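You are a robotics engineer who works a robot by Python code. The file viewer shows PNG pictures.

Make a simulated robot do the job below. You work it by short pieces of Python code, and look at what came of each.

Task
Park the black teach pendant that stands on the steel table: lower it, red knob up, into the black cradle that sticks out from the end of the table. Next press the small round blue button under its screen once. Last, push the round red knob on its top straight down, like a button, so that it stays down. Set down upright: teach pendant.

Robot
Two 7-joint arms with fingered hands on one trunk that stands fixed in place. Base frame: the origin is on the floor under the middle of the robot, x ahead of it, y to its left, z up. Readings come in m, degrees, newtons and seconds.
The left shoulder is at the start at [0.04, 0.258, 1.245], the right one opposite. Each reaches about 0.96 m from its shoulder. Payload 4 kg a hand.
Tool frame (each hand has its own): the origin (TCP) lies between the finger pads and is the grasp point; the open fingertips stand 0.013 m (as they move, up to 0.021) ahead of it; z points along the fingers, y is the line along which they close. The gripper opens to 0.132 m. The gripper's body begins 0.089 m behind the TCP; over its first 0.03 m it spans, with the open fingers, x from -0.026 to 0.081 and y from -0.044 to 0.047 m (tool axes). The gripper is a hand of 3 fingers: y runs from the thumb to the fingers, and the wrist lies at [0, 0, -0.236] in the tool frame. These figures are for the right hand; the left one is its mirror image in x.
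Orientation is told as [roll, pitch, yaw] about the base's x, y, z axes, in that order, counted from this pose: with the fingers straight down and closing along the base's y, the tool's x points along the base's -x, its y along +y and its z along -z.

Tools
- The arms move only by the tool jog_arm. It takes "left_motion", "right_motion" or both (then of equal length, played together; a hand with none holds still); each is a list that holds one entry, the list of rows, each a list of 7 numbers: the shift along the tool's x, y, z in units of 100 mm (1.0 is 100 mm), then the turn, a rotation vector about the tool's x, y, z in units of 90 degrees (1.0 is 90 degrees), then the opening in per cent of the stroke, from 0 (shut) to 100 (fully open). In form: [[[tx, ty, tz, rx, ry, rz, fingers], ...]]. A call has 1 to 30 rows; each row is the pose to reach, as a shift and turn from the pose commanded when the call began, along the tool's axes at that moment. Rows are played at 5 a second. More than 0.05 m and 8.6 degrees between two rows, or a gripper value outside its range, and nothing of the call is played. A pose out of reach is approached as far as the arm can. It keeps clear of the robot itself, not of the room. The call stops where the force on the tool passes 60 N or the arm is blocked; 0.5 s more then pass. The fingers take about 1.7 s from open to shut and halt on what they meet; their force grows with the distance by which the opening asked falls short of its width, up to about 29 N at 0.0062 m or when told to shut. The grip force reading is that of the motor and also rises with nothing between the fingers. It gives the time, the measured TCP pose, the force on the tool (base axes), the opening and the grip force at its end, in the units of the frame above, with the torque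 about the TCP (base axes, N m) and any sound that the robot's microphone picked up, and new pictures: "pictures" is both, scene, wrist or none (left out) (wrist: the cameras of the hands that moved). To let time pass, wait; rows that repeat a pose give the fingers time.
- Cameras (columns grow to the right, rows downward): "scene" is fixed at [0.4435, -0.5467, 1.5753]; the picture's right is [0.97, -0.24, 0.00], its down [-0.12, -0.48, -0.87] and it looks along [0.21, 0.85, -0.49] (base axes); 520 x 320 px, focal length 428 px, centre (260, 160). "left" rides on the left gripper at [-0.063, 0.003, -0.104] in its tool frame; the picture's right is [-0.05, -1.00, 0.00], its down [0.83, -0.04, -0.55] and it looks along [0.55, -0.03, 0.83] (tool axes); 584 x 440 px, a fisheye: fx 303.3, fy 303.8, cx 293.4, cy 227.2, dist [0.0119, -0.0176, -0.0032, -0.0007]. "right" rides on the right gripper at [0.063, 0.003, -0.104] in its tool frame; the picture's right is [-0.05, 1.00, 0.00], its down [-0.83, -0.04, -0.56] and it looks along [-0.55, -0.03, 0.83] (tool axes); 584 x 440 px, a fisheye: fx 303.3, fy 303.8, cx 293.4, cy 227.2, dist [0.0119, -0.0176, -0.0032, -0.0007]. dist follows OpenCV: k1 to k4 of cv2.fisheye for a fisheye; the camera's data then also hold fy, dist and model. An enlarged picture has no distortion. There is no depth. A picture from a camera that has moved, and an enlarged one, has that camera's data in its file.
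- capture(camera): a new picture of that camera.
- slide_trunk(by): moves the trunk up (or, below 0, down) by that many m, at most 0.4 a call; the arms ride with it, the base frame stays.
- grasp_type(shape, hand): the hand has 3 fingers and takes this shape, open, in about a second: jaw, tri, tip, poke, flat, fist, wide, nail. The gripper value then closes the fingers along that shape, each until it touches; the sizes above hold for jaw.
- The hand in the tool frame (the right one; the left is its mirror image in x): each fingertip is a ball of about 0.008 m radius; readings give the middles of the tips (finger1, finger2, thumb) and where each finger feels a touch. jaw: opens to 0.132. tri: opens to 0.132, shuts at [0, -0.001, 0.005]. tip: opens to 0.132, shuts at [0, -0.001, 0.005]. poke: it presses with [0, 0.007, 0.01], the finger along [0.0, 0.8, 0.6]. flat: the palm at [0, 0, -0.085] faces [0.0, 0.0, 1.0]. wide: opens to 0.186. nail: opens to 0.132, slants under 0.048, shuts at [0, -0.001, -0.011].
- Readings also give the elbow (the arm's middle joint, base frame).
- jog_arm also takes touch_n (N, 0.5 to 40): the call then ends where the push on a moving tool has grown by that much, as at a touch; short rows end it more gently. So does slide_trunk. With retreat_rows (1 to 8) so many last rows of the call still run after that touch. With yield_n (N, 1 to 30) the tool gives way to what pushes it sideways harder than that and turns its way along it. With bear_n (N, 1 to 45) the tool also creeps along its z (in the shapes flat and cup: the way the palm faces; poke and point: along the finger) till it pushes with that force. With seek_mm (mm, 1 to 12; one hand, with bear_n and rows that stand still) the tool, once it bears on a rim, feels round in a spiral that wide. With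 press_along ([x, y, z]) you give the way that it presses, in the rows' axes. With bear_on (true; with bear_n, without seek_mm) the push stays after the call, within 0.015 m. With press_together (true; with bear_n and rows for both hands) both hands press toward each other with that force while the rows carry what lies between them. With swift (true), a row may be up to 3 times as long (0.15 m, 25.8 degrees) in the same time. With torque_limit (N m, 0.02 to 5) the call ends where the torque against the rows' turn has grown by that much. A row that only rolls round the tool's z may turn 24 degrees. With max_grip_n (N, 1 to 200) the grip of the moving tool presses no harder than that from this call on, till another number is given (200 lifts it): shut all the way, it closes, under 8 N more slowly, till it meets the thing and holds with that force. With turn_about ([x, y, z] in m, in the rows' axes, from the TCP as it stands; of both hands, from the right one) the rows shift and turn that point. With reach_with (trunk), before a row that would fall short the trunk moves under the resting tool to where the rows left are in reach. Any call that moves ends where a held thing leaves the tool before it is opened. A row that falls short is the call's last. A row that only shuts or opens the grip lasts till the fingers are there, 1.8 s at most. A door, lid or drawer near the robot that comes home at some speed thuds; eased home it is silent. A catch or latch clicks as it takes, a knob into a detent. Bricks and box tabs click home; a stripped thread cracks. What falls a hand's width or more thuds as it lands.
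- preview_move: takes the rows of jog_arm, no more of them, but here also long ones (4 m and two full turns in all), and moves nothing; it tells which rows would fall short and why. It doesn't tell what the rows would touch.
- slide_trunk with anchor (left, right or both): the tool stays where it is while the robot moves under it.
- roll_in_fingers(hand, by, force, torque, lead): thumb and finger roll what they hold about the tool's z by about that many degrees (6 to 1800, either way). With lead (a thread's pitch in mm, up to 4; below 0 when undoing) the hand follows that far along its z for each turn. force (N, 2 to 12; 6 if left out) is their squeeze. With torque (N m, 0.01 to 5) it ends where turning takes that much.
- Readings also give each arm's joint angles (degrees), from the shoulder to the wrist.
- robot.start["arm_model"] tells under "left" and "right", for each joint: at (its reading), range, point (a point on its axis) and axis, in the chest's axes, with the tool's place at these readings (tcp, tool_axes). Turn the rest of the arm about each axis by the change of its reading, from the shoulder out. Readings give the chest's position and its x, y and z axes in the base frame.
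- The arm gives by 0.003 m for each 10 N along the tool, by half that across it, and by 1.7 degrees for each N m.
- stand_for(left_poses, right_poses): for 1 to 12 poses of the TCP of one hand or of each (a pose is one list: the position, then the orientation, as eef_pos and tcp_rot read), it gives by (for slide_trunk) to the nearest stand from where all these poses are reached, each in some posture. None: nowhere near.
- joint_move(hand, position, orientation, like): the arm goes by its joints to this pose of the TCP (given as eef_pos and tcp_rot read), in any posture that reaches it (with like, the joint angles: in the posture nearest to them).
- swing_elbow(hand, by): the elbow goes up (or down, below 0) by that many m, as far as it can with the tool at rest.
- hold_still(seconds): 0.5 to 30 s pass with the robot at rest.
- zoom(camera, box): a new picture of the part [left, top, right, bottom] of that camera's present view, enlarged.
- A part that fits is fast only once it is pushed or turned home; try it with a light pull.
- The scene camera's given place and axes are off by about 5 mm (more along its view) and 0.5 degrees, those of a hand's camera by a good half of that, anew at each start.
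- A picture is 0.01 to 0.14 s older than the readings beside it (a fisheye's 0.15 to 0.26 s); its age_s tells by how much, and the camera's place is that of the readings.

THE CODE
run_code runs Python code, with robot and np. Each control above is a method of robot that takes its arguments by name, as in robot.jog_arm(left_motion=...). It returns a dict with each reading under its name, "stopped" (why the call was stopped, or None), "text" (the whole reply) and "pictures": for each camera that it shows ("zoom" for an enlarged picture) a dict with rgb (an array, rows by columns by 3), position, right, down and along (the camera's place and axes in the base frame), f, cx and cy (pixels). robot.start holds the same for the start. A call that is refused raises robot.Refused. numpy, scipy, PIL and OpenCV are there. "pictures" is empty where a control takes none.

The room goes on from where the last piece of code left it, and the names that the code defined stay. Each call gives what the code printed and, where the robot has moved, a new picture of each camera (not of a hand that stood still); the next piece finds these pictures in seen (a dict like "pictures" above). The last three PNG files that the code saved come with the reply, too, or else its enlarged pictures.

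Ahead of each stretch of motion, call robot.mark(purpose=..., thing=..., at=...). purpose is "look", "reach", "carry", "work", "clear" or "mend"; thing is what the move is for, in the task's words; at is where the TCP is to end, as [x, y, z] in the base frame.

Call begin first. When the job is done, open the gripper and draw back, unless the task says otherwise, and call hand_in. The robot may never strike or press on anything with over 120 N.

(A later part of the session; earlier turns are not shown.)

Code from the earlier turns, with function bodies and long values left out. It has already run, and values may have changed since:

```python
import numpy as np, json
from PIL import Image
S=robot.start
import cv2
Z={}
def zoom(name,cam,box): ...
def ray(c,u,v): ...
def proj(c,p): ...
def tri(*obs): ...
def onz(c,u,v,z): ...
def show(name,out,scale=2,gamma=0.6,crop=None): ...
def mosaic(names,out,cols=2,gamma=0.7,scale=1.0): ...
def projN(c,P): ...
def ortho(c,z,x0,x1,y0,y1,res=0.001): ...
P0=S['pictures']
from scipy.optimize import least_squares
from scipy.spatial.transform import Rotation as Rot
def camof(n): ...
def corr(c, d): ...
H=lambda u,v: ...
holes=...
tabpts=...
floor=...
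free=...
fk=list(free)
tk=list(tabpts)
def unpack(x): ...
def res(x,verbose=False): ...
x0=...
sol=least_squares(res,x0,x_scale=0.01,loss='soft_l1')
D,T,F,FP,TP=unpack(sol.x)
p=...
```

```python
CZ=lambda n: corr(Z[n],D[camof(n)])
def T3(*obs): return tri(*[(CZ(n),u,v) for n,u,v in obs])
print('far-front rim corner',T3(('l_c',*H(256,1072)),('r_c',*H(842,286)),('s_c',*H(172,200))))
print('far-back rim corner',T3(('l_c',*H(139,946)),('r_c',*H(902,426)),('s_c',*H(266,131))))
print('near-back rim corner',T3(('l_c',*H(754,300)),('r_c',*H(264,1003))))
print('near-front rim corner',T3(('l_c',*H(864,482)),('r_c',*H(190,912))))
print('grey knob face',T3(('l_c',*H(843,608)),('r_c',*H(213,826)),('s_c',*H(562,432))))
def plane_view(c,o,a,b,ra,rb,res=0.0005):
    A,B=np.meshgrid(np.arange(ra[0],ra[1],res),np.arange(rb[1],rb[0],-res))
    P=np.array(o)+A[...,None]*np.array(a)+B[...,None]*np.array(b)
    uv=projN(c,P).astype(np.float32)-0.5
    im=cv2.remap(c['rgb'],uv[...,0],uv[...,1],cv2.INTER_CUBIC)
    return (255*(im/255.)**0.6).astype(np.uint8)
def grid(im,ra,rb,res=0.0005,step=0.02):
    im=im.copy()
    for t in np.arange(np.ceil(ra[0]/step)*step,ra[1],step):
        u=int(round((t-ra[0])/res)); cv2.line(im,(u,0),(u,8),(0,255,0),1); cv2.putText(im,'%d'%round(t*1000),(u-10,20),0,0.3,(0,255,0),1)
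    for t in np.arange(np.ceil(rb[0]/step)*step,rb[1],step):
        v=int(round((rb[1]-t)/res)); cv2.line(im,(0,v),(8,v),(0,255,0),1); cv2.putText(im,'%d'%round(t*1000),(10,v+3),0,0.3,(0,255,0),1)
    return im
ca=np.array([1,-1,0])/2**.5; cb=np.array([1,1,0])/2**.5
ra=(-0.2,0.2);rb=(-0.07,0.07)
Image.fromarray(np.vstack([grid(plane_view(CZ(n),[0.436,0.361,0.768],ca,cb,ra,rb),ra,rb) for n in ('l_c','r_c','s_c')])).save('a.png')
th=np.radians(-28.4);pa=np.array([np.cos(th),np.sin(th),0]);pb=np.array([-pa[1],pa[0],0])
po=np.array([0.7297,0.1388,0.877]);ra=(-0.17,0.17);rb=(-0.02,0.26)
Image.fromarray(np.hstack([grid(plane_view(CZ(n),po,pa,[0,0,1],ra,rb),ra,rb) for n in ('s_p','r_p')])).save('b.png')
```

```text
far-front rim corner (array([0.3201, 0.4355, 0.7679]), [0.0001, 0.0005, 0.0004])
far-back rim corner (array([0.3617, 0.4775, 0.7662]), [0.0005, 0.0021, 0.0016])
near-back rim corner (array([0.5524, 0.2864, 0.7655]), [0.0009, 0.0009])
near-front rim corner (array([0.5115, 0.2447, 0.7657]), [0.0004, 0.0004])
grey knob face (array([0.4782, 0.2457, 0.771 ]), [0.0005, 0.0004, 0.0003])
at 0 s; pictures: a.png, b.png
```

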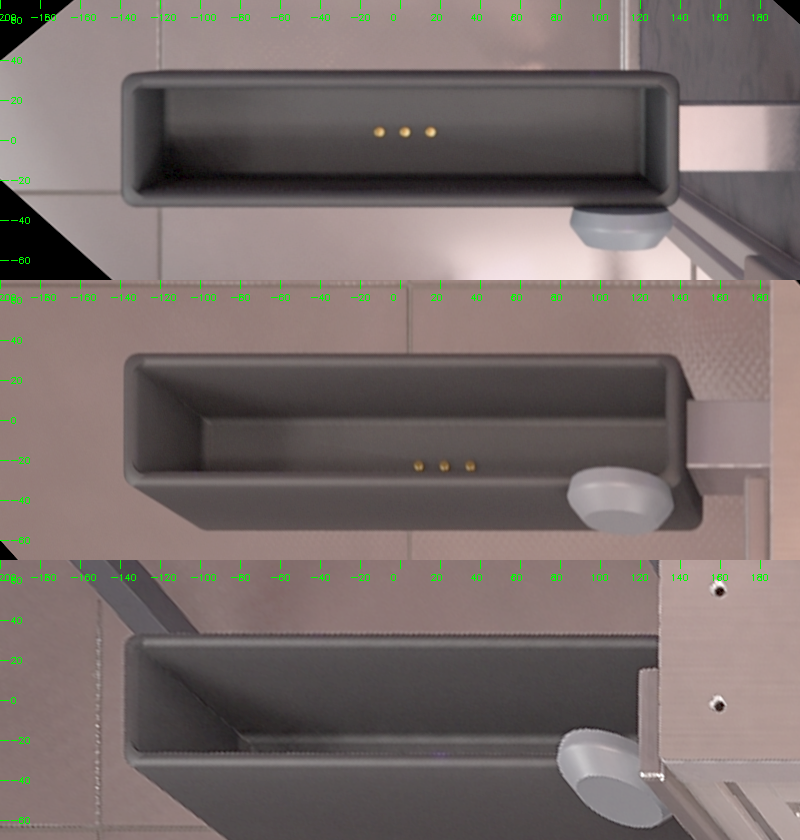

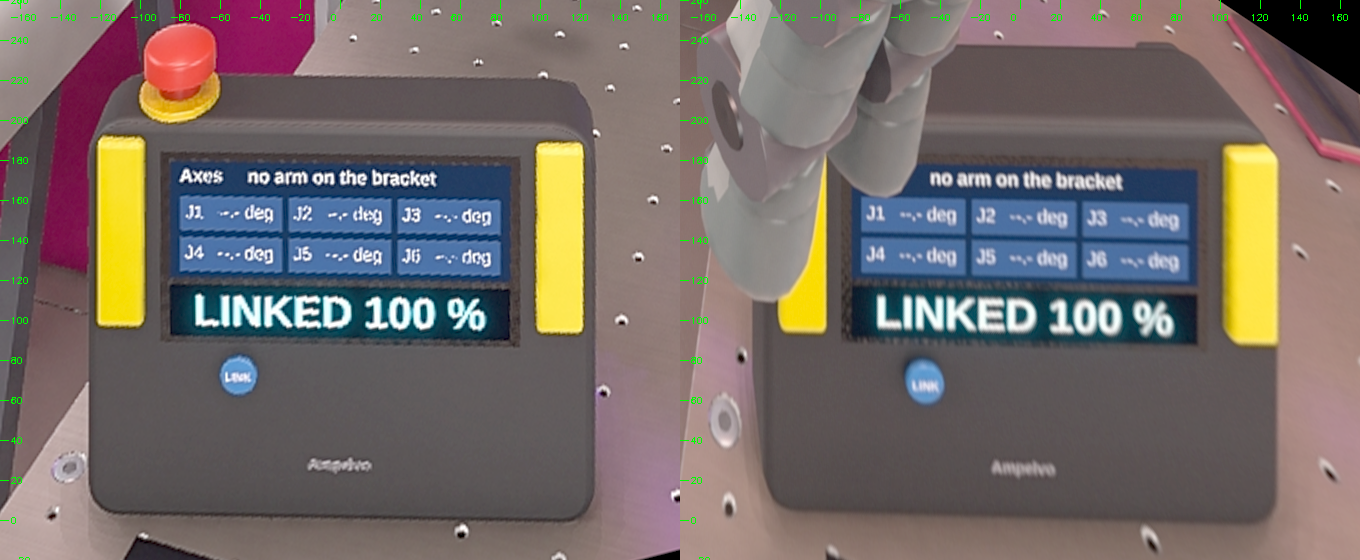

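```python
show('s_p1','a.png',2,0.7);show('s_p3','b.png',2,0.7)
zoom('l_p','left',[395,0,465,45]);show('l_p','c.png',1.5,0.5)
def tryit(f,**k):
    try: r=f(**k); print(r['text']); return r
    except robot.Refused as e: print('REFUSED',e)
tryit(robot.stand_for,left_poses=[[0.742,0.158,1.045,0,0,-30],[0.742,0.158,1.14,0,0,-30],[0.436,0.361,0.875,0,0,-45]])
```

```text
l_p {'position': [0.4877, 0.3769, 1.3832], 'right': [0.0518, -0.9986, 0.002], 'down': [-0.8304, -0.042, 0.5556], 'along': [-0.5548, -0.0305, -0.8315], 'f': 1349.0, 'cx': -538.4, 'cy': 1515.8, 'age_s': 0.201, 'rgb': (584, 584, 3)}
by: None
at 0 s; pictures: scene, a.png, b.png, c.png
```

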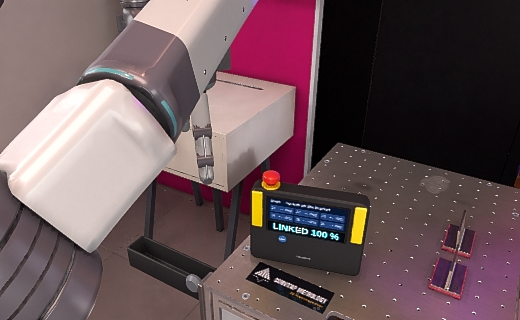

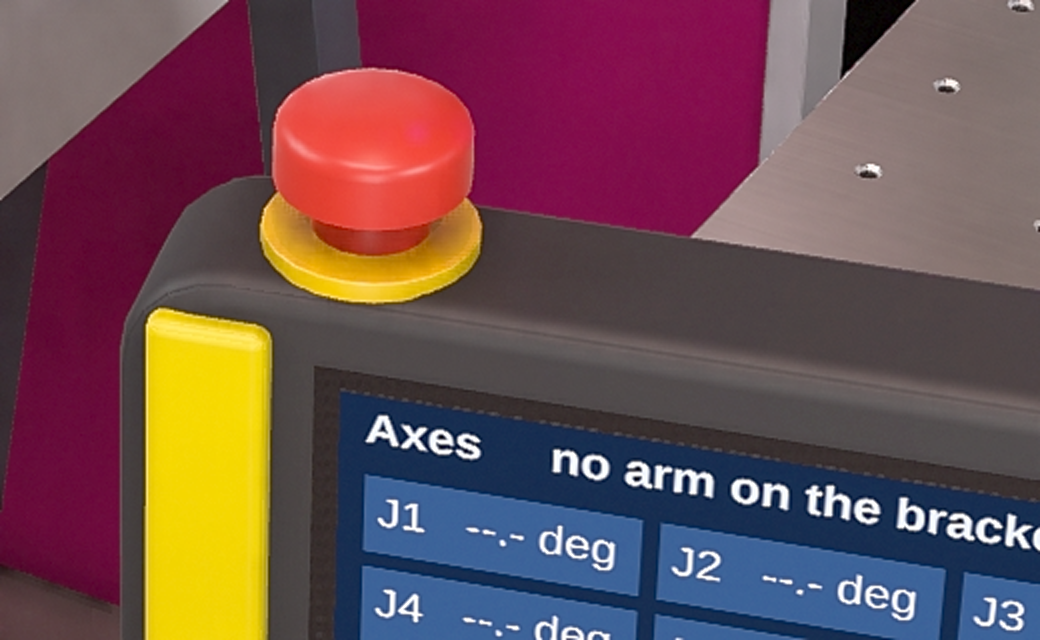

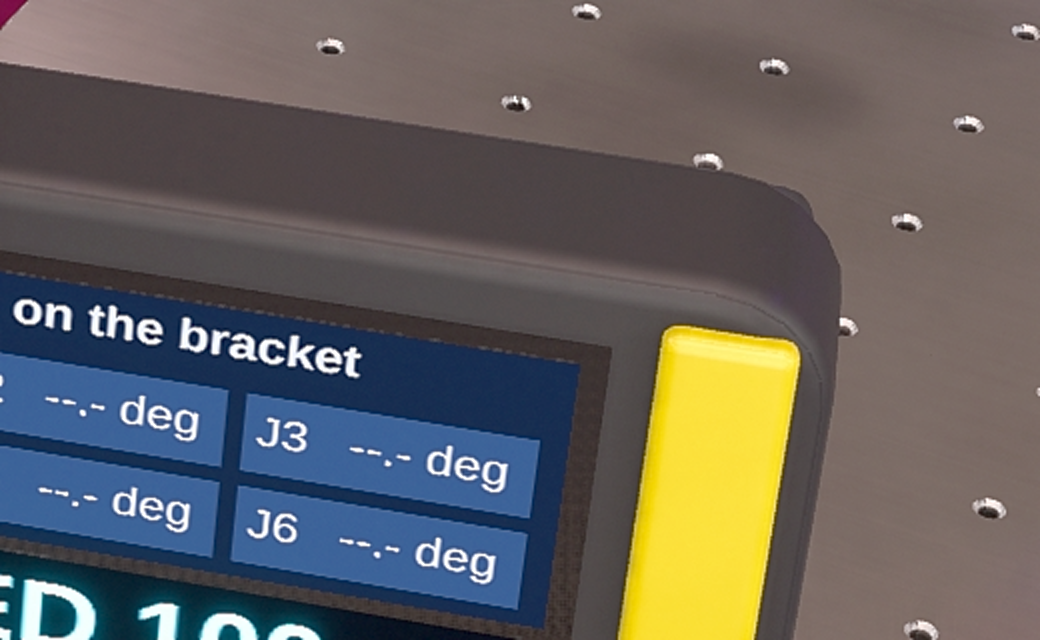

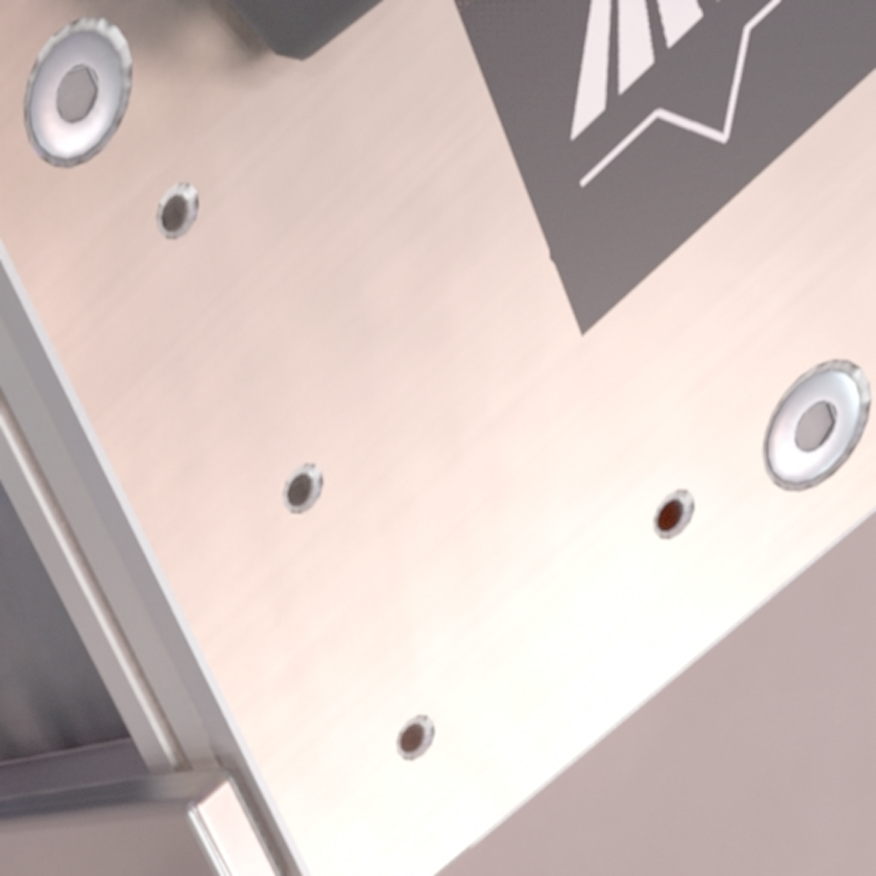

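```python
# face rectangle fit: params x,y (face centre on table), yaw, halfw bezel, zlo, zhi, inner halfw, inner zlo, zhi
obs=[('bUL','s_p1',*H(314,367)),('bUR','s_p3',*H(611,348)),('bLL','s_p2',153,92),('bLR','s_p4',277,99),('iUL','s_p1',*H(340,391)),('iUR','s_p3',*H(579,365)),('iLL','s_p2',166,88),('iLR','s_p4',264,91),
('bLL','r_p1',279,290),('bLR','r_p2',153,208),('bUR','r_p2',203,394),('iUR','r_p2',206,376),('iLL','r_p1',276,306)]
def fp(x,k):
    a=np.array([np.cos(x[2]),np.sin(x[2]),0]); w,lo,hi=(x[3:6] if k[0]=='b' else x[6:9])
    return np.array([x[0],x[1],hi if k[1]=='U' else lo])+a*w*(1 if k[2]=='R' else -1)
rf=lambda x: np.concatenate([proj(CZ(n),fp(x,k))-[u,v] for k,n,u,v in obs])
s2=least_squares(rf,[0.73,0.139,-0.5,0.09,0.965,1.06,0.085,0.968,1.057],x_scale=0.01);print(s2.x.round(4),np.degrees(s2.x[2]));print(rf(s2.x).round(1).reshape(-1,2).tolist())
th=s2.x[2];pa=np.array([np.cos(th),np.sin(th),0]);pb=np.array([-pa[1],pa[0],0]);po=np.array([*s2.x[:2],0.877])
def edge2(o1,o2):
    # point of an edge along pa from two rays -> (b,z)
    A=[];bb=[]
    for n,u,v in (o1,o2):
        o,d=ray(CZ(n),u,v); o2_=np.array([(o-po)@pb,o[2]]);d2=np.array([d@pb,d[2]]);nn=np.array([-d2[1],d2[0]]);A.append(nn);bb.append(nn@o2_)
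    return np.linalg.solve(A,bb).round(4)
print('top back edge',edge2(('s_p3',*H(330,108)),('r_p2',1000-584,363)))
print('top front edge',edge2(('s_p3',*H(330,232)),('r_p2',900-584,310)))
for p in ([0.742,0.158,1.045,0,0,-30],[0.742,0.158,1.12,0,0,-30],[0.436,0.361,0.875,0,0,-45]):
    print(p,robot.stand_for(left_poses=[p])['text'],robot.stand_for(right_poses=[p])['text'])
```

```text
[ 0.729   0.1377 -0.5167  0.0897  0.9663  1.061   0.0853  0.9697  1.0565] -29.60439264106741
[[1.3, -0.6], [-0.3, 0.1], [1.3, -0.1], [-1.5, 1.0], [0.0, -0.3], [1.3, 0.2], [-0.2, -1.4], [0.2, -0.7], [0.3, -0.8], [-5.0, 3.2], [1.5, -1.0], [3.2, -1.3], [-1.4, -2.4]]
top back edge [0.0413 1.0742]
top front edge [-0.0059  1.0799]
[0.742, 0.158, 1.045, 0, 0, -30] by: -0.2 by: None
[0.742, 0.158, 1.12, 0, 0, -30] by: None by: None
[0.436, 0.361, 0.875, 0, 0, -45] by: 0.0 by: None
at 0 s; pictures: scene
```

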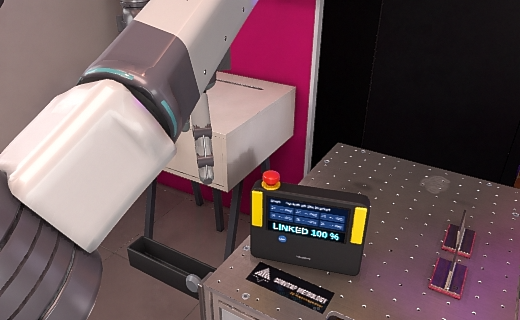

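```python
R0=np.diag([-1.,1,-1])
def Rof(rpy): return Rot.from_euler('xyz',rpy,degrees=True).as_matrix()@R0
def rpyof(R): return Rot.from_matrix(R@R0).as_euler('xyz',degrees=True)
def Rg(yaw,lean): return Rof([0,-lean,yaw])
st={'last':S}
def pose(h='left',r=None):
    r=r or st['last']; return np.array(r[h+'_eef_pos'],float),Rof(r[h+'_tcp_rot'])
def rows_for(poses,h='left',base=None):
    p0,Rr=base or pose(h); out=[]
    for p,R,g in poses:
        out.append([*(Rr.T@(np.array(p)-p0)*10),*(Rot.from_matrix(Rr.T@R).as_rotvec()/(np.pi/2)),float(g)])
    return [[[float(a) for a in r] for r in out]]
def brief(r,h='left'):
    print('stopped:',r['stopped'],'| t',r['clock'])
    for k in ('eef_pos','tcp_rot','ft_force','ft_torque','opening','gripper_force','fingertips','joint angles','elbow'):
        print(' ',k,r.get(h+'_'+k))
    print('  chest',r.get('chest position'))
    for k in r:
        if k not in S and k!='pictures': print('  *',k,r[k])
print(Rg(-29.6,18)[:,2], pa)
G=np.array([*(po+pb*0.0215)[:2],1.047]);RG=Rg(-29.6,18);print(G)
pre=G-RG[:,2]*0.075
Cc=np.array([0.4364,0.3611,0])
seq=[(pre,RG,75),(G,RG,75),(G+[0,0,0.04],RG,0),([0.436,0.361,1.07],Rg(-45,18),0),([0.436,0.361,0.877],Rg(-45,18),0)]
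r=tryit(robot.preview_move,left_motion=rows_for(seq))
print('cabinet',tri((corr(P0['scene'],D['scene']),226,192),(corr(P0['left'],D['left']),22,165)),tri((corr(P0['scene'],D['scene']),226,192),(corr(P0['right'],D['right']),548,150)))
```

```text
[ 0.26868871 -0.15263643 -0.95105652] [ 0.86945706 -0.49400853  0.        ]
[0.73964935 0.15635031 1.047     ]
left hand would fall short: row 1, 2, 3 (row 1: joint 1, 2 at its end (1 is at the shoulder); short by 0.023 m and 2.0 degrees; another posture of the arm reaches the last pose; with reach_with the robot looks for a place from which the rows are in reach)
left fingertips at the last pose, as now bent (base frame): [[0.497, 0.404, 0.876], [0.481, 0.42, 0.869], [0.383, 0.307, 0.873]]
cabinet (array([0.5282, 0.2479, 1.2543]), [0.1807, 0.1807]) (array([0.6793, 0.8924, 0.6001]), [0.0006, 0.0006])
at 0 s; pictures: scene
```

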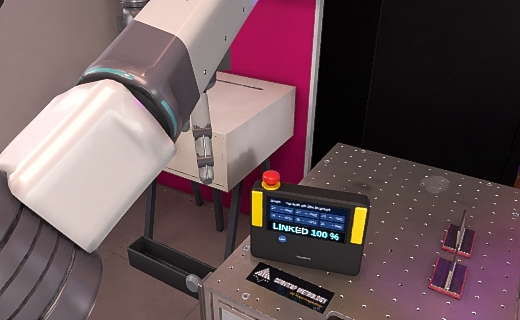

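```python
AM=S['arm_model']
def fk(q,h='left',chest=None,full=False):
    m=AM[h];r=chest or st['last'];cp=np.array(r['chest position']);CA=np.array(r['chest axes']).T
    R=np.eye(3);t=np.zeros(3);pts=[]
    for i in range(7):
        p=np.array(m['point'][i]);a=np.array(m['axis'][i]);a=a/np.linalg.norm(a)
        pts.append(cp+CA@(R@p+t))
        Ri=Rot.from_rotvec(a*np.radians(q[i]-m['at'][i])).as_matrix()
        t=R@(p-Ri@p)+t;R=R@Ri
    P=cp+CA@(R@np.array(m['tcp'])+t);RR=CA@R@np.array(m['tool_axes']).T
    return (P,RR,pts) if full else (P,RR)
print(fk(AM['left']['at']),pose())
def ik(p,R,q0,h='left',w=0.0002):
    rg=np.array(AM[h]['range'])
    def f(q):
        P,RR=fk(q,h);U,_,V=np.linalg.svd(RR);RR=U@V
        return np.concatenate([(P-p)*10,Rot.from_matrix(RR@R.T).as_rotvec(),w*np.radians(q-q0)])
    s=least_squares(f,np.clip(q0,rg[:,0]+.1,rg[:,1]-.1),bounds=(rg[:,0],rg[:,1]),x_scale=10)
    return s.x,np.linalg.norm(s.fun[:6])
rng=np.random.default_rng(0);rg=np.array(AM['left']['range'])
def sols(p,R,n=25,h='left'):
    out=[]
    for i in range(n):
        q,e=ik(np.array(p),R,rng.uniform(rg[:,0],rg[:,1])*0.8,h)
        if e<2e-3: out.append(q)
    out.sort(key=lambda q:(np.sign(q[5]),q[2]))
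    for q in out: print(q.round(0),'elbow',fk(q,h,full=True)[2][3].round(3),'margin',np.minimum(q-rg[:,0],rg[:,1]-q).min().round(0))
print('grasp');sols(G,RG)
print('cradle');sols([0.436,0.361,0.877],Rg(-45,18))
```

```text
(array([0.42111882, 0.37335215, 1.27928872]), array([[-1.00003442e+00, -3.96600000e-05,  2.30864000e-03],
       [-2.53900000e-05,  1.00000223e+00,  3.96370000e-04],
       [-2.30864000e-03,  4.11280000e-04, -1.00003663e+00]])) (array([0.4241, 0.3732, 1.279 ]), array([[-9.99998477e-01, -3.04617110e-06, -1.74532571e-03],
       [-2.11758237e-22,  9.99998477e-01, -1.74532837e-03],
       [ 1.74532837e-03, -1.74532571e-03, -9.99996954e-01]]))
grasp
[ 124.   18. -134.   74.  125.  -51.  100.] elbow [0.341 0.341 1.385] margin 13.0
[100.  29. -94.  77.  89. -72. 108.] elbow [0.352 0.399 1.268] margin 43.0
[ 73.  20. -50.  74.  55. -95. 100.] elbow [0.353 0.35  1.138] margin 20.0
[ 73.  19. -49.  74.  55. -95. 100.] elbow [0.353 0.35  1.138] margin 20.0
[ 70.  16. -44.  74.  49. -98.  98.] elbow [0.352 0.333 1.124] margin 17.0
[  68.   13.  -39.   73.   44. -100.   95.] elbow [0.351 0.318 1.113] margin 15.0
[  67.   12.  -37.   73.   42. -101.   94.] elbow [0.35  0.311 1.109] margin 14.0
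[  65.    6.  -29.   71.   33. -104.   90.] elbow [0.348 0.282 1.097] margin 11.0
[  65.    6.  -28.   71.   33. -104.   90.] elbow [0.348 0.281 1.097] margin 11.0
[  64.    5.  -27.   71.   31. -105.   88.] elbow [0.348 0.274 1.095] margin 10.0
[  64.  -15.    1.   64.   -3. -106.   70.] elbow [0.339 0.174 1.1  ] margin 8.0
[  67.  -23.   15.   61.  -19. -104.   62.] elbow [0.334 0.134 1.122] margin 0.0
[ 107.   26. -110.   54.  -72.   66.  -95.] elbow [0.355 0.383 1.297] margin 37.0
[ 98.  27. -91.  54. -87.  74. -93.] elbow [0.357 0.387 1.259] margin 41.0
[ 96.  27. -87.  54. -91.  75. -93.] elbow [0.358 0.387 1.25 ] margin 40.0
[  85.   25.  -64.   54. -109.   84.  -95.] elbow [0.359 0.378 1.203] margin 31.0
[  73.   17.  -35.   57. -134.   95. -101.] elbow [0.357 0.344 1.145] margin 20.0
[  72.   16.  -32.   57. -137.   96. -101.] elbow [0.356 0.339 1.14 ] margin 19.0
[  65.    3.   -6.   62. -164.  104. -112.] elbow [0.35  0.277 1.1  ] margin 0.0
[  63.  -14.   20.   68.  164.  107. -129.] elbow [0.339 0.185 1.095] margin 0.0
cradle
[  96.   89. -117.  132.   71.  -53.   91.] elbow [0.074 0.599 1.23 ] margin 12.0
[ 58.  89. -78. 132.  71. -54.  91.] elbow [0.073 0.599 1.228] margin 12.0
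[ 46.  89. -66. 132.  71. -54.  91.] elbow [0.072 0.599 1.228] margin 12.0
[ 31.  89. -52. 132.  71. -54.  91.] elbow [0.072 0.599 1.226] margin 12.0
[-30. 141. -17. 131.  53.  -1. 134.] elbow [0.215 0.479 1.44 ] margin 6.0
[-28. 134. -11. 133.  76. -12. 110.] elbow [0.193 0.509 1.421] margin 11.0
[-26. 126.  -9. 133.  78. -19. 104.] elbow [0.17  0.537 1.396] margin 11.0
[-23. 108.  -5. 133.  76. -36.  97.] elbow [0.119 0.582 1.322] margin 11.0
[ -9.  55.   1. 132.  58. -84.  78.] elbow [0.025 0.537 1.047] margin 12.0
[ -8.  54.   1. 132.  58. -85.  78.] elbow [0.025 0.534 1.043] margin 12.0
[ -5.  41.   4. 131.  51. -95.  71.] elbow [0.025 0.483 0.987] margin 13.0
[-34.  92.  13. 132.  72. -52.  92.] elbow [0.077 0.599 1.24 ] margin 12.0
[  86.   87. -103.  112.  -92.   53. -112.] elbow [0.085 0.597 1.23 ] margin 32.0
[  72.   88.  -89.  112.  -92.   53. -112.] elbow [0.084 0.597 1.226] margin 32.0
[  62.   87.  -79.  112.  -93.   54. -112.] elbow [0.083 0.597 1.224] margin 32.0
[-30. 141. -20. 127.  23.   3. 161.] elbow [0.214 0.482 1.436] margin 6.0
[  -6.   57.    7.  113. -113.   82. -120.] elbow [0.037 0.546 1.059] margin 31.0
[  -6.   57.    8.  113. -113.   82. -120.] elbow [0.037 0.546 1.059] margin 31.0
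[126. -20. 147. 132. 109.  54. 116.] elbow [0.334 0.162 1.389] margin 0.0
[126. -20. 147. 132. 109.  54. 116.] elbow [0.334 0.162 1.389] margin 0.0
[126. -20. 147. 132. 109.  54. 116.] elbow [0.334 0.162 1.389] margin 0.0
at 0 s; pictures: none, as the robot has not moved
```

```python
q0=np.array(S['left_joint angles'])
pre=G-RG[:,2]*0.095
for like in ([96,27,-87,54,-91,75,-93],[85,30,-64,60,-105,84,-95]):
    q1,e=ik(pre,RG,np.array(like,float));print(q1.round(1),e,pre.round(4),rpyof(RG).round(2))
    for s in np.linspace(0,1,11):
        P,RR,pts=fk(q0+(q1-q0)*s,full=True);U,_,V=np.linalg.svd(RR)
        print(round(s,1),P.round(3),rpyof(U@V).round(0),'elbow',pts[3].round(2),'wrist',pts[5].round(2))
def path(way,n,ease=True):
    # way: list of (p,R,g); smooth spline through them, n rows
    from scipy.interpolate import CubicSpline,PchipInterpolator
    from scipy.spatial.transform import RotationSpline
    Ps=np.array([w[0] for w in way],float);Rs=Rot.from_matrix(np.array([w[1] for w in way]));gs=np.array([w[2] for w in way],float)
    d=np.maximum(np.linalg.norm(np.diff(Ps,axis=0),axis=1),(Rs[:-1].inv()*Rs[1:]).magnitude()*0.33)+1e-6
    s=np.concatenate([[0],np.cumsum(d)]);s/=s[-1]
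    t=np.arange(1,n+1)/n
    if ease:
        tt=np.linspace(0,1,1001);v=np.minimum(1,np.minimum(tt/0.2+0.15,(1-tt)/0.3+0.08));c=np.concatenate([[0],np.cumsum((v[1:]+v[:-1])/2)]);t=np.interp(t,tt,c/c[-1])
    P=PchipInterpolator(s,Ps)(t);rv=PchipInterpolator(s,(Rs[0].inv()*Rs).as_rotvec())(t);g=np.interp(t,s,gs)
    out=[(P[i],(Rs[0]*Rot.from_rotvec(rv[i])).as_matrix(),g[i]) for i in range(n)]
    al=[(Ps[0],way[0][1],0)]+out
    print('max step',max(np.linalg.norm(a[0]-b[0]) for a,b in zip(al,al[1:])).round(4),np.degrees(max(Rot.from_matrix(a[1].T@b[1]).magnitude() for a,b in zip(al,al[1:]))).round(1))
    return out
pl,Rl=pose()
r=tryit(robot.preview_move,left_motion=rows_for(path([(pl,Rl,100),(pre,RG,80)],12)+[(G,RG,80)]))
```

```text
[102.9  31.3 -84.8  59.1 -88.6  83.3 -91.4] 4.1299870453975385e-09 [0.7141 0.1709 1.1374] [  0.  -18.  -29.6]
0.0 [0.421 0.373 1.28 ] [ 0. -0. -0.] elbow [0.08 0.53 1.45] wrist [0.42 0.37 1.52]
0.1 [0.43  0.444 1.273] [-8. -5.  8.] elbow [0.05 0.56 1.4 ] wrist [0.4  0.47 1.51]
0.2 [0.44  0.495 1.245] [-16.  -8.  13.] elbow [0.04 0.58 1.35] wrist [0.4  0.55 1.47]
0.3 [0.46  0.52  1.203] [-23.  -8.  16.] elbow [0.05 0.6  1.29] wrist [0.4  0.6  1.42]
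0.4 [0.492 0.515 1.158] [-28.  -8.  16.] elbow [0.08 0.6  1.24] wrist [0.43 0.61 1.36]
0.5 [0.534 0.482 1.119] [-32.  -9.  13.] elbow [0.12 0.59 1.21] wrist [0.48 0.6  1.32]
0.6 [0.58  0.427 1.093] [-32. -10.   7.] elbow [0.17 0.57 1.19] wrist [0.53 0.55 1.29]
0.7 [0.623 0.359 1.084] [-30. -12.  -0.] elbow [0.23 0.54 1.19] wrist [0.58 0.48 1.28]
0.8 [0.659 0.288 1.089] [-24. -14.  -9.] elbow [0.28 0.5  1.21] wrist [0.62 0.39 1.3 ]
0.9 [0.689 0.223 1.106] [-14. -17. -19.] elbow [0.32 0.46 1.24] wrist [0.65 0.3  1.33]
1.0 [0.714 0.171 1.137] [ -0. -18. -30.] elbow [0.34 0.41 1.29] wrist [0.65 0.21 1.36]
[  92.3   28.9  -63.6   59.4 -104.9   92.   -92.3] 7.77048125562101e-09 [0.7141 0.1709 1.1374] [  0.  -18.  -29.6]
0.0 [0.421 0.373 1.28 ] [ 0. -0. -0.] elbow [0.08 0.53 1.45] wrist [0.42 0.37 1.52]
0.1 [0.43  0.444 1.275] [-6. -6.  7.] elbow [0.06 0.56 1.4 ] wrist [0.4  0.47 1.51]
0.2 [0.44  0.498 1.25 ] [-12.  -9.  12.] elbow [0.05 0.58 1.35] wrist [0.4  0.54 1.48]
0.3 [0.458 0.528 1.211] [-18. -10.  14.] elbow [0.05 0.6  1.29] wrist [0.4  0.59 1.43]
0.4 [0.488 0.531 1.166] [-23. -10.  15.] elbow [0.08 0.6  1.24] wrist [0.43 0.61 1.38]
0.5 [0.528 0.507 1.125] [-26. -10.  12.] elbow [0.12 0.59 1.2 ] wrist [0.47 0.6  1.33]
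0.6 [0.574 0.458 1.097] [-27. -11.   7.] elbow [0.17 0.57 1.17] wrist [0.52 0.56 1.3 ]
0.7 [0.62  0.393 1.084] [-25. -13.  -0.] elbow [0.22 0.54 1.17] wrist [0.57 0.49 1.29]
0.8 [0.66  0.318 1.088] [-20. -15.  -9.] elbow [0.28 0.5  1.18] wrist [0.62 0.41 1.3 ]
0.9 [0.691 0.242 1.107] [-12. -17. -19.] elbow [0.32 0.45 1.2 ] wrist [0.64 0.31 1.33]
1.0 [0.714 0.171 1.137] [ -0. -18. -30.] elbow [0.35 0.4  1.24] wrist [0.65 0.21 1.36]
max step 0.0396 3.6
left hand would fall short: row 11, 12, 13 (row 11: joint 1, 2 at its end (1 is at the shoulder); short by 0.008 m and 1.0 degrees; another posture of the arm reaches the last pose; with reach_with the robot looks for a place from which the rows are in reach)
left fingertips at the last pose, as now bent (base frame): [[0.787, 0.214, 1.047], [0.767, 0.225, 1.039], [0.703, 0.09, 1.044]]
at 0 s; pictures: scene
```

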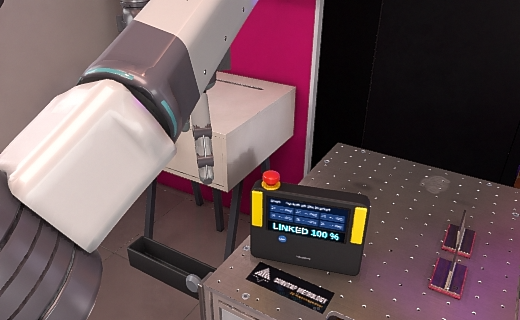

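```python
knob0=np.array([*(po+pb*0.0215-pa*0.088)[:2],1.105])
tips=np.array([[-0.012,0.074,0.005],[0.012,0.074,0.005],[0,-0.075,0.004]])
for back in (0.14,0.16,0.18):
  pre=G-RG[:,2]*back
  for like in ([115,30,-110,60,-72,70,-95],[100,30,-85,60,-90,80,-93],[85,30,-55,60,-115,95,-95]):
    q1,e=ik(pre,RG,np.array(like,float))
    L=[fk(q0+(q1-q0)*s) for s in np.linspace(0,1,41)]
    Ps=np.array([l[0] for l in L]);u=(Ps[-1]-Ps[0]);u/=np.linalg.norm(u)
    dev=np.linalg.norm((Ps-Ps[0])-np.outer((Ps-Ps[0])@u,u),axis=1).max()
    tp=np.array([l[0]+tips@l[1].T for l in L]).reshape(-1,3)
    print(back,pre.round(3),q1.round(0),'len',np.linalg.norm(np.diff(Ps,axis=0),axis=1).sum().round(3),'dev',dev.round(3),'zmin',Ps[:,2].min().round(3),'tipz',tp[:,2].min().round(3),'knob',np.linalg.norm(tp-knob0,axis=1).min().round(3))
```

```text
0.14 [0.702 0.178 1.18 ] [ 119.   32. -109.   61.  -69.   77.  -93.] len 0.643 dev 0.181 zmin 1.111 tipz 1.059 knob 0.062
0.14 [0.702 0.178 1.18 ] [106.  32. -83.  60. -88.  87. -91.] len 0.663 dev 0.197 zmin 1.114 tipz 1.07 knob 0.053
0.14 [0.702 0.178 1.18 ] [  91.   27.  -52.   61. -112.  100.  -93.] len 0.695 dev 0.215 zmin 1.113 tipz 1.077 knob 0.047
0.16 [0.697 0.181 1.199] [ 121.   32. -108.   61.  -68.   79.  -93.] len 0.635 dev 0.177 zmin 1.123 tipz 1.071 knob 0.076
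0.16 [0.697 0.181 1.199] [107.  33. -83.  60. -87.  89. -91.] len 0.655 dev 0.193 zmin 1.126 tipz 1.081 knob 0.069
0.16 [0.697 0.181 1.199] [  92.   28.  -52.   61. -111.  102.  -93.] len 0.687 dev 0.211 zmin 1.126 tipz 1.089 knob 0.065
0.18 [0.691 0.184 1.218] [ 122.   32. -108.   61.  -68.   81.  -93.] len 0.629 dev 0.174 zmin 1.134 tipz 1.082 knob 0.089
0.18 [0.691 0.184 1.218] [109.  33. -82.  60. -87.  91. -91.] len 0.648 dev 0.189 zmin 1.138 tipz 1.092 knob 0.085
0.18 [0.691 0.184 1.218] [  94.   28.  -52.   61. -111.  104.  -93.] len 0.679 dev 0.207 zmin 1.138 tipz 1.1 knob 0.082
at 0 s; pictures: none, as the robot has not moved
```

```python
def onplane(c,u,v,p0,n):
    o,d=ray(c,u,v); return o+d*((p0-o)@n)/(d@n)
for nm,uv in (('knob top',H(374,108)),('knob L',H(273,150)),('knob R',H(474,150)),('collar',H(371,238))):
    p=onplane(CZ('s_p1'),*uv,po+pb*0.0215,pb);print(nm,p.round(4),((p-po)@pa).round(4))
for lean in (18,21,24,27):
    Rq=Rg(-29.6,lean);pre=G-Rq[:,2]*0.09
    seq=path([(pl,Rl,100),(pre,Rq,80)],12)+[(G-Rq[:,2]*0.045,Rq,80),(G,Rq,80),(G+[0,0,0.035],Rq,0)]
    print(lean,robot.preview_move(left_motion=rows_for(seq))['text'].split('\n')[0])
```

```text
knob top [0.6655 0.1985 1.1034] -0.0853
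knob L [0.6494 0.2076 1.0913] -0.1038
knob R [0.6816 0.1893 1.0977] -0.0668
collar [0.6655 0.1985 1.0757] -0.0852
max step 0.04 3.6
18 left hand would fall short: row 11, 12, 13, 14, 15 (row 11: joint 1, 2 at its end (1 is at the shoulder); short by 0.01 m and 1.0 degrees; another posture of the arm reaches the last pose; with reach_with the robot looks for a place from which the rows are in reach)
max step 0.0396 3.8
21 left hand would fall short: row 13, 14, 15 (row 13: joint 1, 2 at its end (1 is at the shoulder); short by 0.031 m and 0.0 degrees; another posture of the arm reaches the last pose; with reach_with the robot looks for a place from which the rows are in reach)
max step 0.0393 4.0
24 left hand would fall short: row 14, 15 (row 14: joint 1, 2 at its end (1 is at the shoulder); short by 0.044 m and 0.0 degrees; another posture of the arm reaches the last pose; with reach_with the robot looks for a place from which the rows are in reach)
max step 0.039 4.2
27 left hand would fall short: row 14, 15 (row 14: joint 1, 2 at its end (1 is at the shoulder); short by 0.021 m and 0.0 degrees; another posture of the arm reaches the last pose; with reach_with the robot looks for a place from which the rows are in reach)
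at 0 s; pictures: scene
```

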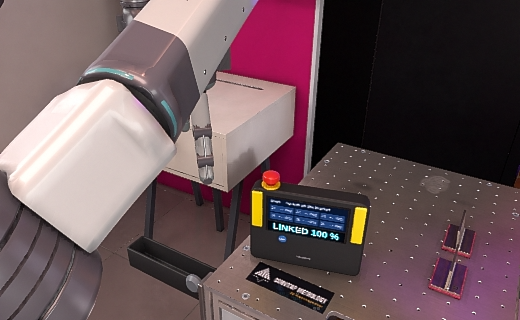

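```python
pre=G-RG[:,2]*0.185
q1,e=ik(pre,RG,np.array([112,32,-92,60,-80,85,-92.]));print(q1.round(1),pre)
robot.mark(purpose='reach',thing='teach pendant',at=G.round(4).tolist())
try:
    r=robot.joint_move(hand='left',position=pre.tolist(),orientation=rpyof(RG).tolist(),like=q1.tolist());st['last']=r;brief(r)
except robot.Refused as e: print('REFUSED',e)
```

```text
[114.3  33.1 -91.7  59.9 -79.8  87.6 -91.6] [0.68994193 0.18458805 1.22294546]
stopped: None | t 4.8
  eef_pos [0.6925, 0.1857, 1.2208]
  tcp_rot [0.1, -17.8, -29.7]
  ft_force [0.2, 0.4, 0.1]
  ft_torque [0.01, 0.0, -0.02]
  opening 0.1322
  gripper_force 0.1
  fingertips [[-0.0117, 0.0741, 0.0051], [0.0122, 0.0735, 0.0055], [0.0, -0.0752, 0.0032]]
  joint angles [113.8, 33.7, -90.7, 61.0, -80.6, 87.8, -91.3]
  elbow [0.3256, 0.4212, 1.343]
  chest [0.007, 0.0012, 1.2502]
at 5 s; pictures: scene, left
```

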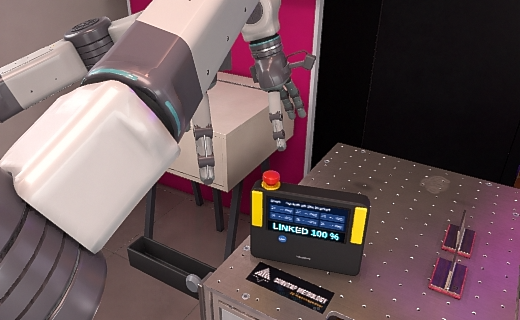

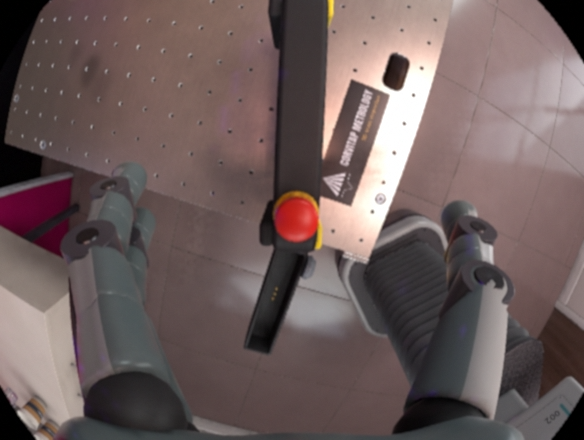

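```python
Z['l2']=seen['left']
zoom('l2_a','left',[235,135,395,295]);zoom('l2_b','left',[250,0,420,170]);zoom('l2_c','left',[215,235,345,365])
show('l2_a','a.png',1.5,0.7);show('l2_b','b.png',1.5,0.7);show('l2_c','c.png',1.5,0.6)
ta=np.array([np.cos(T[3]),np.sin(T[3]),0]);tb=np.array([-ta[1],ta[0],0])
for ij in [(0,0),(1,0),(2,0),(3,0),(4,0),(5,0),(6,0),(5,2),(6,2),(0,1)]:
    p=T[:3]+T[4]*(ij[0]*ta+ij[1]*tb);print(ij,(proj(CZ('l2_a'),p)*1.5).round(0),(proj(CZ('l2_b'),p)*1.5).round(0))
for k,p in zip(tk,TP):print(k,(proj(CZ('l2_a'),p)*1.5).round(0),(proj(CZ('l2_b'),p)*1.5).round(0))
for k,p in zip(fk[:3],FP):print(k,(proj(CZ('l2_c'),p)*1.5).round(0))
```

```text
l2_a {'position': [0.7177, 0.1744, 1.338], 'right': [-0.4538, -0.891, 0.0147], 'down': [-0.8558, 0.4404, 0.2716], 'along': [-0.2486, 0.1106, -0.9623], 'f': 1041.5, 'cx': 209.4, 'cy': 338.6, 'age_s': 0.198, 'rgb': (584, 584, 3)}
l2_b {'position': [0.7177, 0.1744, 1.338], 'right': [-0.4538, -0.891, 0.0147], 'down': [-0.8558, 0.4404, 0.2716], 'along': [-0.2486, 0.1106, -0.9623], 'f': 712.7, 'cx': 154.6, 'cy': 720.4, 'age_s': 0.198, 'rgb': (584, 584, 3)}
l2_c {'position': [0.7177, 0.1744, 1.338], 'right': [-0.4538, -0.891, 0.0147], 'down': [-0.8558, 0.4404, 0.2716], 'along': [-0.2486, 0.1106, -0.9623], 'f': 1235.5, 'cx': 353.4, 'cy': -32.2, 'age_s': 0.198, 'rgb': (584, 584, 3)}
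(0, 0) [671. 580.] [ 476. 1130.]
(1, 0) [732. 430.] [ 518. 1027.]
(2, 0) [797. 272.] [563. 919.]
(3, 0) [866. 105.] [610. 805.]
(4, 0) [939. -72.] [659. 684.]
(5, 0) [1016. -260.] [712. 555.]
(6, 0) [1098. -460.] [768. 418.]
(5, 2) [ 670. -390.] [476. 466.]
(6, 2) [ 743. -599.] [525. 323.]
(0, 1) [520. 532.] [ 373. 1097.]
A [779. 361.] [550. 980.]
B [281. 477.] [ 209. 1059.]
c1 [616. 403.] [ 439. 1009.]
c2 [410. 335.] [297. 962.]
c3 [ 641. -329.] [455. 508.]
c4 [ 867. -246.] [610. 564.]
Traceback (most recent call last):
  File "code17", line 9, in <module>
    for k,p in zip(fk[:3],FP):print(k,(proj(CZ('l2_c'),p)*1.5).round(0))
                   ~~^^^^
TypeError: 'function' object is not subscriptable
at 5 s; pictures: a.png, b.png, c.png
```

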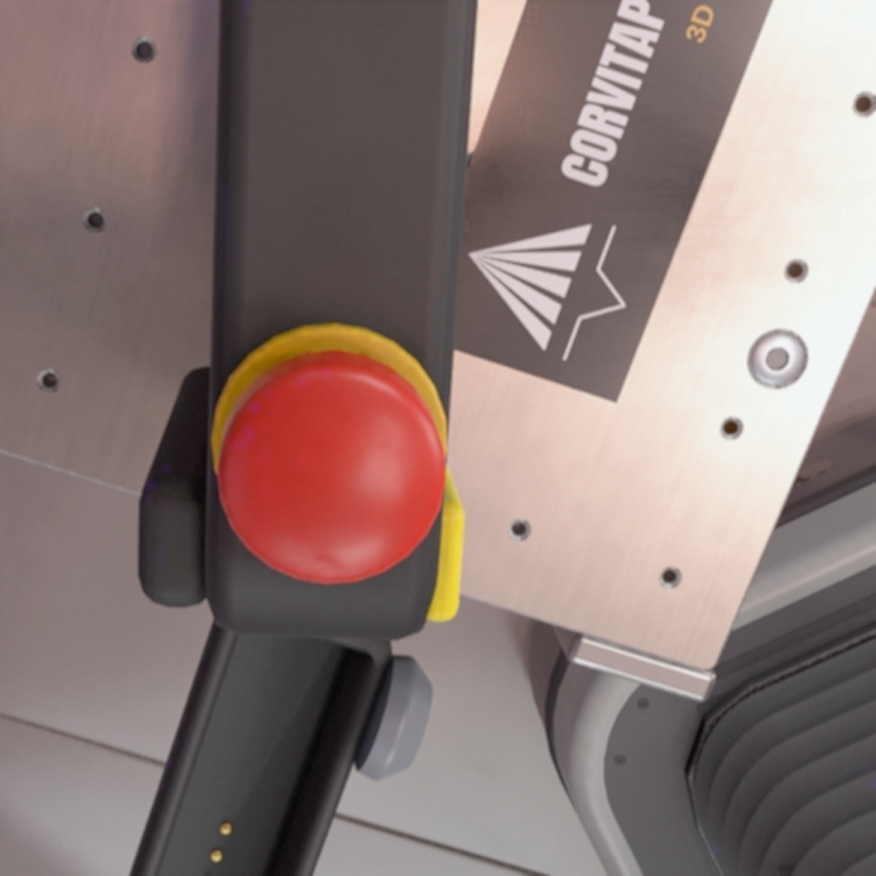

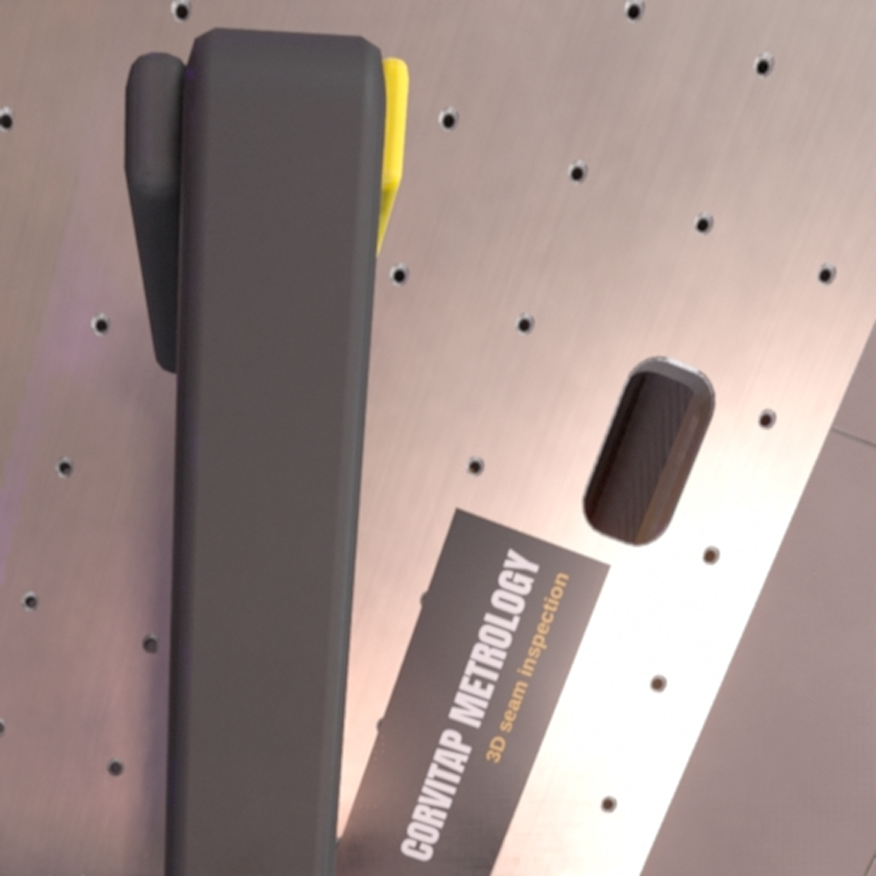

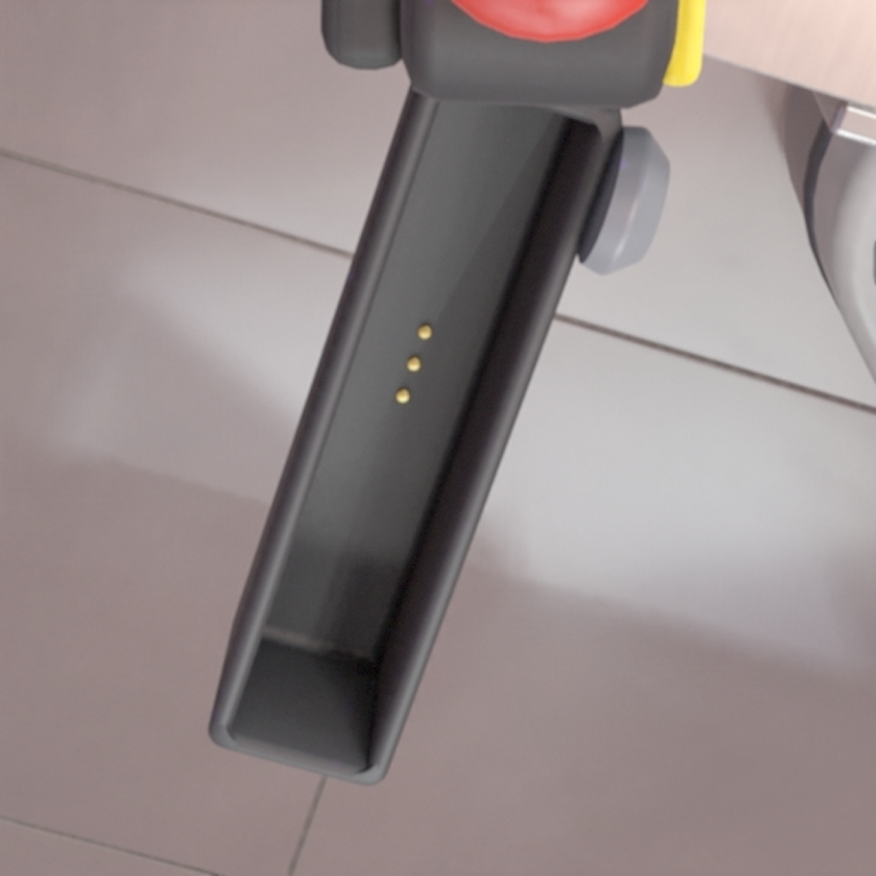

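```python
fkin=fk; fk=list(free)
Q=lambda u,v:(u/1.5,v/1.5)
holes[(0,0)].append(('l2_a',*Q(670,577)));holes[(1,0)].append(('l2_a',*Q(731,428)));holes[(2,0)].append(('l2_a',*Q(796,270)));holes[(3,0)].append(('l2_a',*Q(864,103)));holes[(0,1)].append(('l2_a',*Q(520,529)))
holes[(4,0)].append(('l2_b',*Q(658,684)));holes[(5,0)].append(('l2_b',*Q(711,555)));holes[(6,0)]=[('l2_b',*Q(767,419))];holes[(5,2)].append(('l2_b',*Q(476,466)));holes[(6,2)]=[('l2_b',*Q(525,324))]
holes[(8,1)]=[('l2_b',*Q(764,66))];holes[(7,3)]=[('l2_b',*Q(449,119))];holes[(0,5)]=[('l2_a',*Q(49,380))];holes[(2,5)]=[('l2_a',*Q(144,50))]
for ij in [(8,1),(7,3),(0,5),(2,5),(0,4),(2,4)]:
    p=T[:3]+T[4]*(ij[0]*ta+ij[1]*tb);print(ij,(proj(CZ('l2_a'),p)*1.5).round(0),(proj(CZ('l2_b'),p)*1.5).round(0))
tabpts['A'].append(('l2_a',*Q(778,358)));tabpts['c1'].append(('l2_a',*Q(617,402)));tabpts['c3'].append(('l2_b',*Q(457,508)));tabpts['c4'].append(('l2_b',*Q(610,566)))
free['pin0'].append(('l2_c',*Q(403,396)));free['pin1'].append(('l2_c',*Q(414,364)));free['pin2'].append(('l2_c',*Q(425,332)))
sol=least_squares(res,sol.x,x_scale=0.01,loss='soft_l1');res(sol.x,True)
D,T,F,FP,TP=unpack(sol.x);print(sol.cost)
for k in D: print(k,(D[k][:3]*1000).round(1),np.degrees(D[k][3:]).round(2))
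print('table',T.round(4),np.degrees(T[3]),'floor',F.round(4),np.degrees(F[2]))
for k,p in zip(fk,FP): print(k,p.round(4))
print('knob',T3(('l2_a',*Q(332,467)),('s_p1',*H(374,122))))
for nm,n,uv in [('back','l2_b',(168,860)),('back','l2_b',(182,130)),('front','l2_b',(337,860)),('front','l2_b',(386,100)),('back','l2_a',(207,560)),('front','l2_a',(452,350)),('endR','l2_b',(290,31)),('endL','l2_a',(320,637))]:
    z=1.070 if nm[0]!='e' else 1.060
    p=onz(CZ(n),*Q(*uv),z);print(nm,p,((p-po)@pa).round(4),((p-po)@pb).round(4))
```

```text
(8, 1) [1094. -979.] [765.  63.]
(7, 3) [ 632. -899.] [449. 118.]
(0, 5) [-115.  331.] [-62. 959.]
(2, 5) [-29.  -8.] [ -3. 728.]
(0, 4) [ 48. 382.] [ 50. 995.]
(2, 4) [143.  51.] [115. 768.]
(0, 5) l2_a [-107.2  -33.4]
(2, 5) l2_a [-113.4  -38. ]
('f', 0, -1) l_f [-2.1  0.4]
bzLR r_p2 [0.3 2.3]
308.75515789192116
scene [ 2.8 -2.3 -4.8] [-0.31  0.51 -0.2 ]
right [-0.8 -0.8 -1.9] [0.16 0.35 0.  ]
left [-0.5 -5.7  0.2] [-0.24 -0.43 -0.26]
table [ 0.5334  0.1406  0.8756 -0.7851  0.0499] -44.983014902682314 floor [0.1325 0.4907 0.7845 0.6017] 44.947932672475616
pin0 [0.426  0.372  0.7079]
pin1 [0.4359 0.362  0.7077]
pin2 [0.446  0.3519 0.7083]
blue [0.6839 0.1588 0.9526]
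bzLL [0.6511 0.1814 0.9658]
bzLR [0.8092 0.096  0.9625]
bzUR [0.8071 0.0925 1.0607]
scUR [0.8019 0.0937 1.0573]
knob (array([0.666 , 0.1963, 1.1003]), [0.0005, 0.0005])
back [0.7111 0.1939 1.07  ] -0.0434 0.04
back [0.8407 0.1223 1.07  ] 0.1047 0.0418
front [0.6924 0.1571 1.07  ] -0.0415 -0.0012
front [0.8264 0.0826 1.07  ] 0.1119 0.0002
back [0.654  0.2268 1.07  ] -0.1093 0.0404
front [0.6684 0.1714 1.07  ] -0.0694 -0.0006
endR [0.8502 0.0923 1.06  ] 0.1278 0.0204
endL [0.6283 0.217  1.06  ] -0.1268 0.0192
at 5 s; pictures: none, as the robot has not moved
```

```python
holes[(0,4)]=holes.pop((0,5));holes[(2,4)]=holes.pop((2,5))
sol=least_squares(res,sol.x,x_scale=0.01,loss='soft_l1')
D,T,F,FP,TP=unpack(sol.x);print(sol.cost)
for k in D: print(k,(D[k][:3]*1000).round(1),np.degrees(D[k][3:]).round(2))
print('table',T.round(4),np.degrees(T[3]),'floor',F.round(4),np.degrees(F[2]))
for k,p in zip(fk,FP): print(k,p.round(4))
print('knob',T3(('l2_a',*Q(332,467)),('s_p1',*H(374,122))))
E={}
for nm,n,uv in [('b1','l2_b',(168,860)),('b2','l2_b',(182,130)),('f1','l2_b',(337,860)),('f2','l2_b',(386,100)),('b0','l2_a',(207,560)),('f0','l2_a',(452,350)),('eR','l2_b',(290,31)),('eL','l2_a',(320,637))]:
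    E[nm]=onz(CZ(n),*Q(*uv),1.069 if nm[0]!='e' else 1.063)
d=(E['b2']-E['b0'])+(E['f2']-E['f0']);yawP=np.degrees(np.arctan2(d[1],d[0]));th=np.radians(yawP);pa=np.array([np.cos(th),np.sin(th),0]);pb=np.array([-pa[1],pa[0],0])
bb=np.mean([E[k]@pb for k in('b0','b1','b2')]);bf=np.mean([E[k]@pb for k in('f0','f1','f2')]);am=(E['eR']+E['eL'])@pa/2
PC=pa*am+pb*(bb+bf)/2;print('yaw',yawP,'thick',bb-bf,'width',(E['eR']-E['eL'])@pa,'centre',PC)
G=PC+[0,0,1.044];RG=Rg(yawP,18)
pl,Rl=pose()
seq=path([(pl,Rl,100),(G-RG[:,2]*0.07,RG,70),(G,RG,58)],8)
print(robot.preview_move(left_motion=rows_for(seq))['text'])
```

```text
18.873385342248454
scene [ 2.3 -2.6 -5.5] [-0.31  0.59 -0.17]
right [-0.8 -0.8 -2.1] [0.09 0.31 0.05]
left [-0.4 -5.8  0. ] [-0.15 -0.45 -0.24]
table [ 0.5342  0.1406  0.8758 -0.7868  0.05  ] -45.07868469187412 floor [0.1347 0.4908 0.7837 0.6017] 44.90301680744044
pin0 [0.4271 0.3718 0.7077]
pin1 [0.437  0.3618 0.7076]
pin2 [0.447  0.3517 0.7082]
blue [0.6848 0.1585 0.9528]
bzLL [0.652  0.1812 0.966 ]
bzLR [0.8101 0.0957 0.9626]
bzUR [0.808  0.0922 1.0609]
scUR [0.8028 0.0934 1.0575]
knob (array([0.6666, 0.196 , 1.1008]), [0.0003, 0.0003])
yaw -29.31530524502434 thick 0.04157529772519725 width 0.2520431211240901 centre [0.73963184 0.15468478 0.        ]
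max step 0.029 0.1
every row is in reach
left fingertips at the last pose, as now bent (base frame): [[0.785, 0.211, 1.045], [0.765, 0.222, 1.038], [0.702, 0.087, 1.043]]
at 5 s; pictures: scene
```

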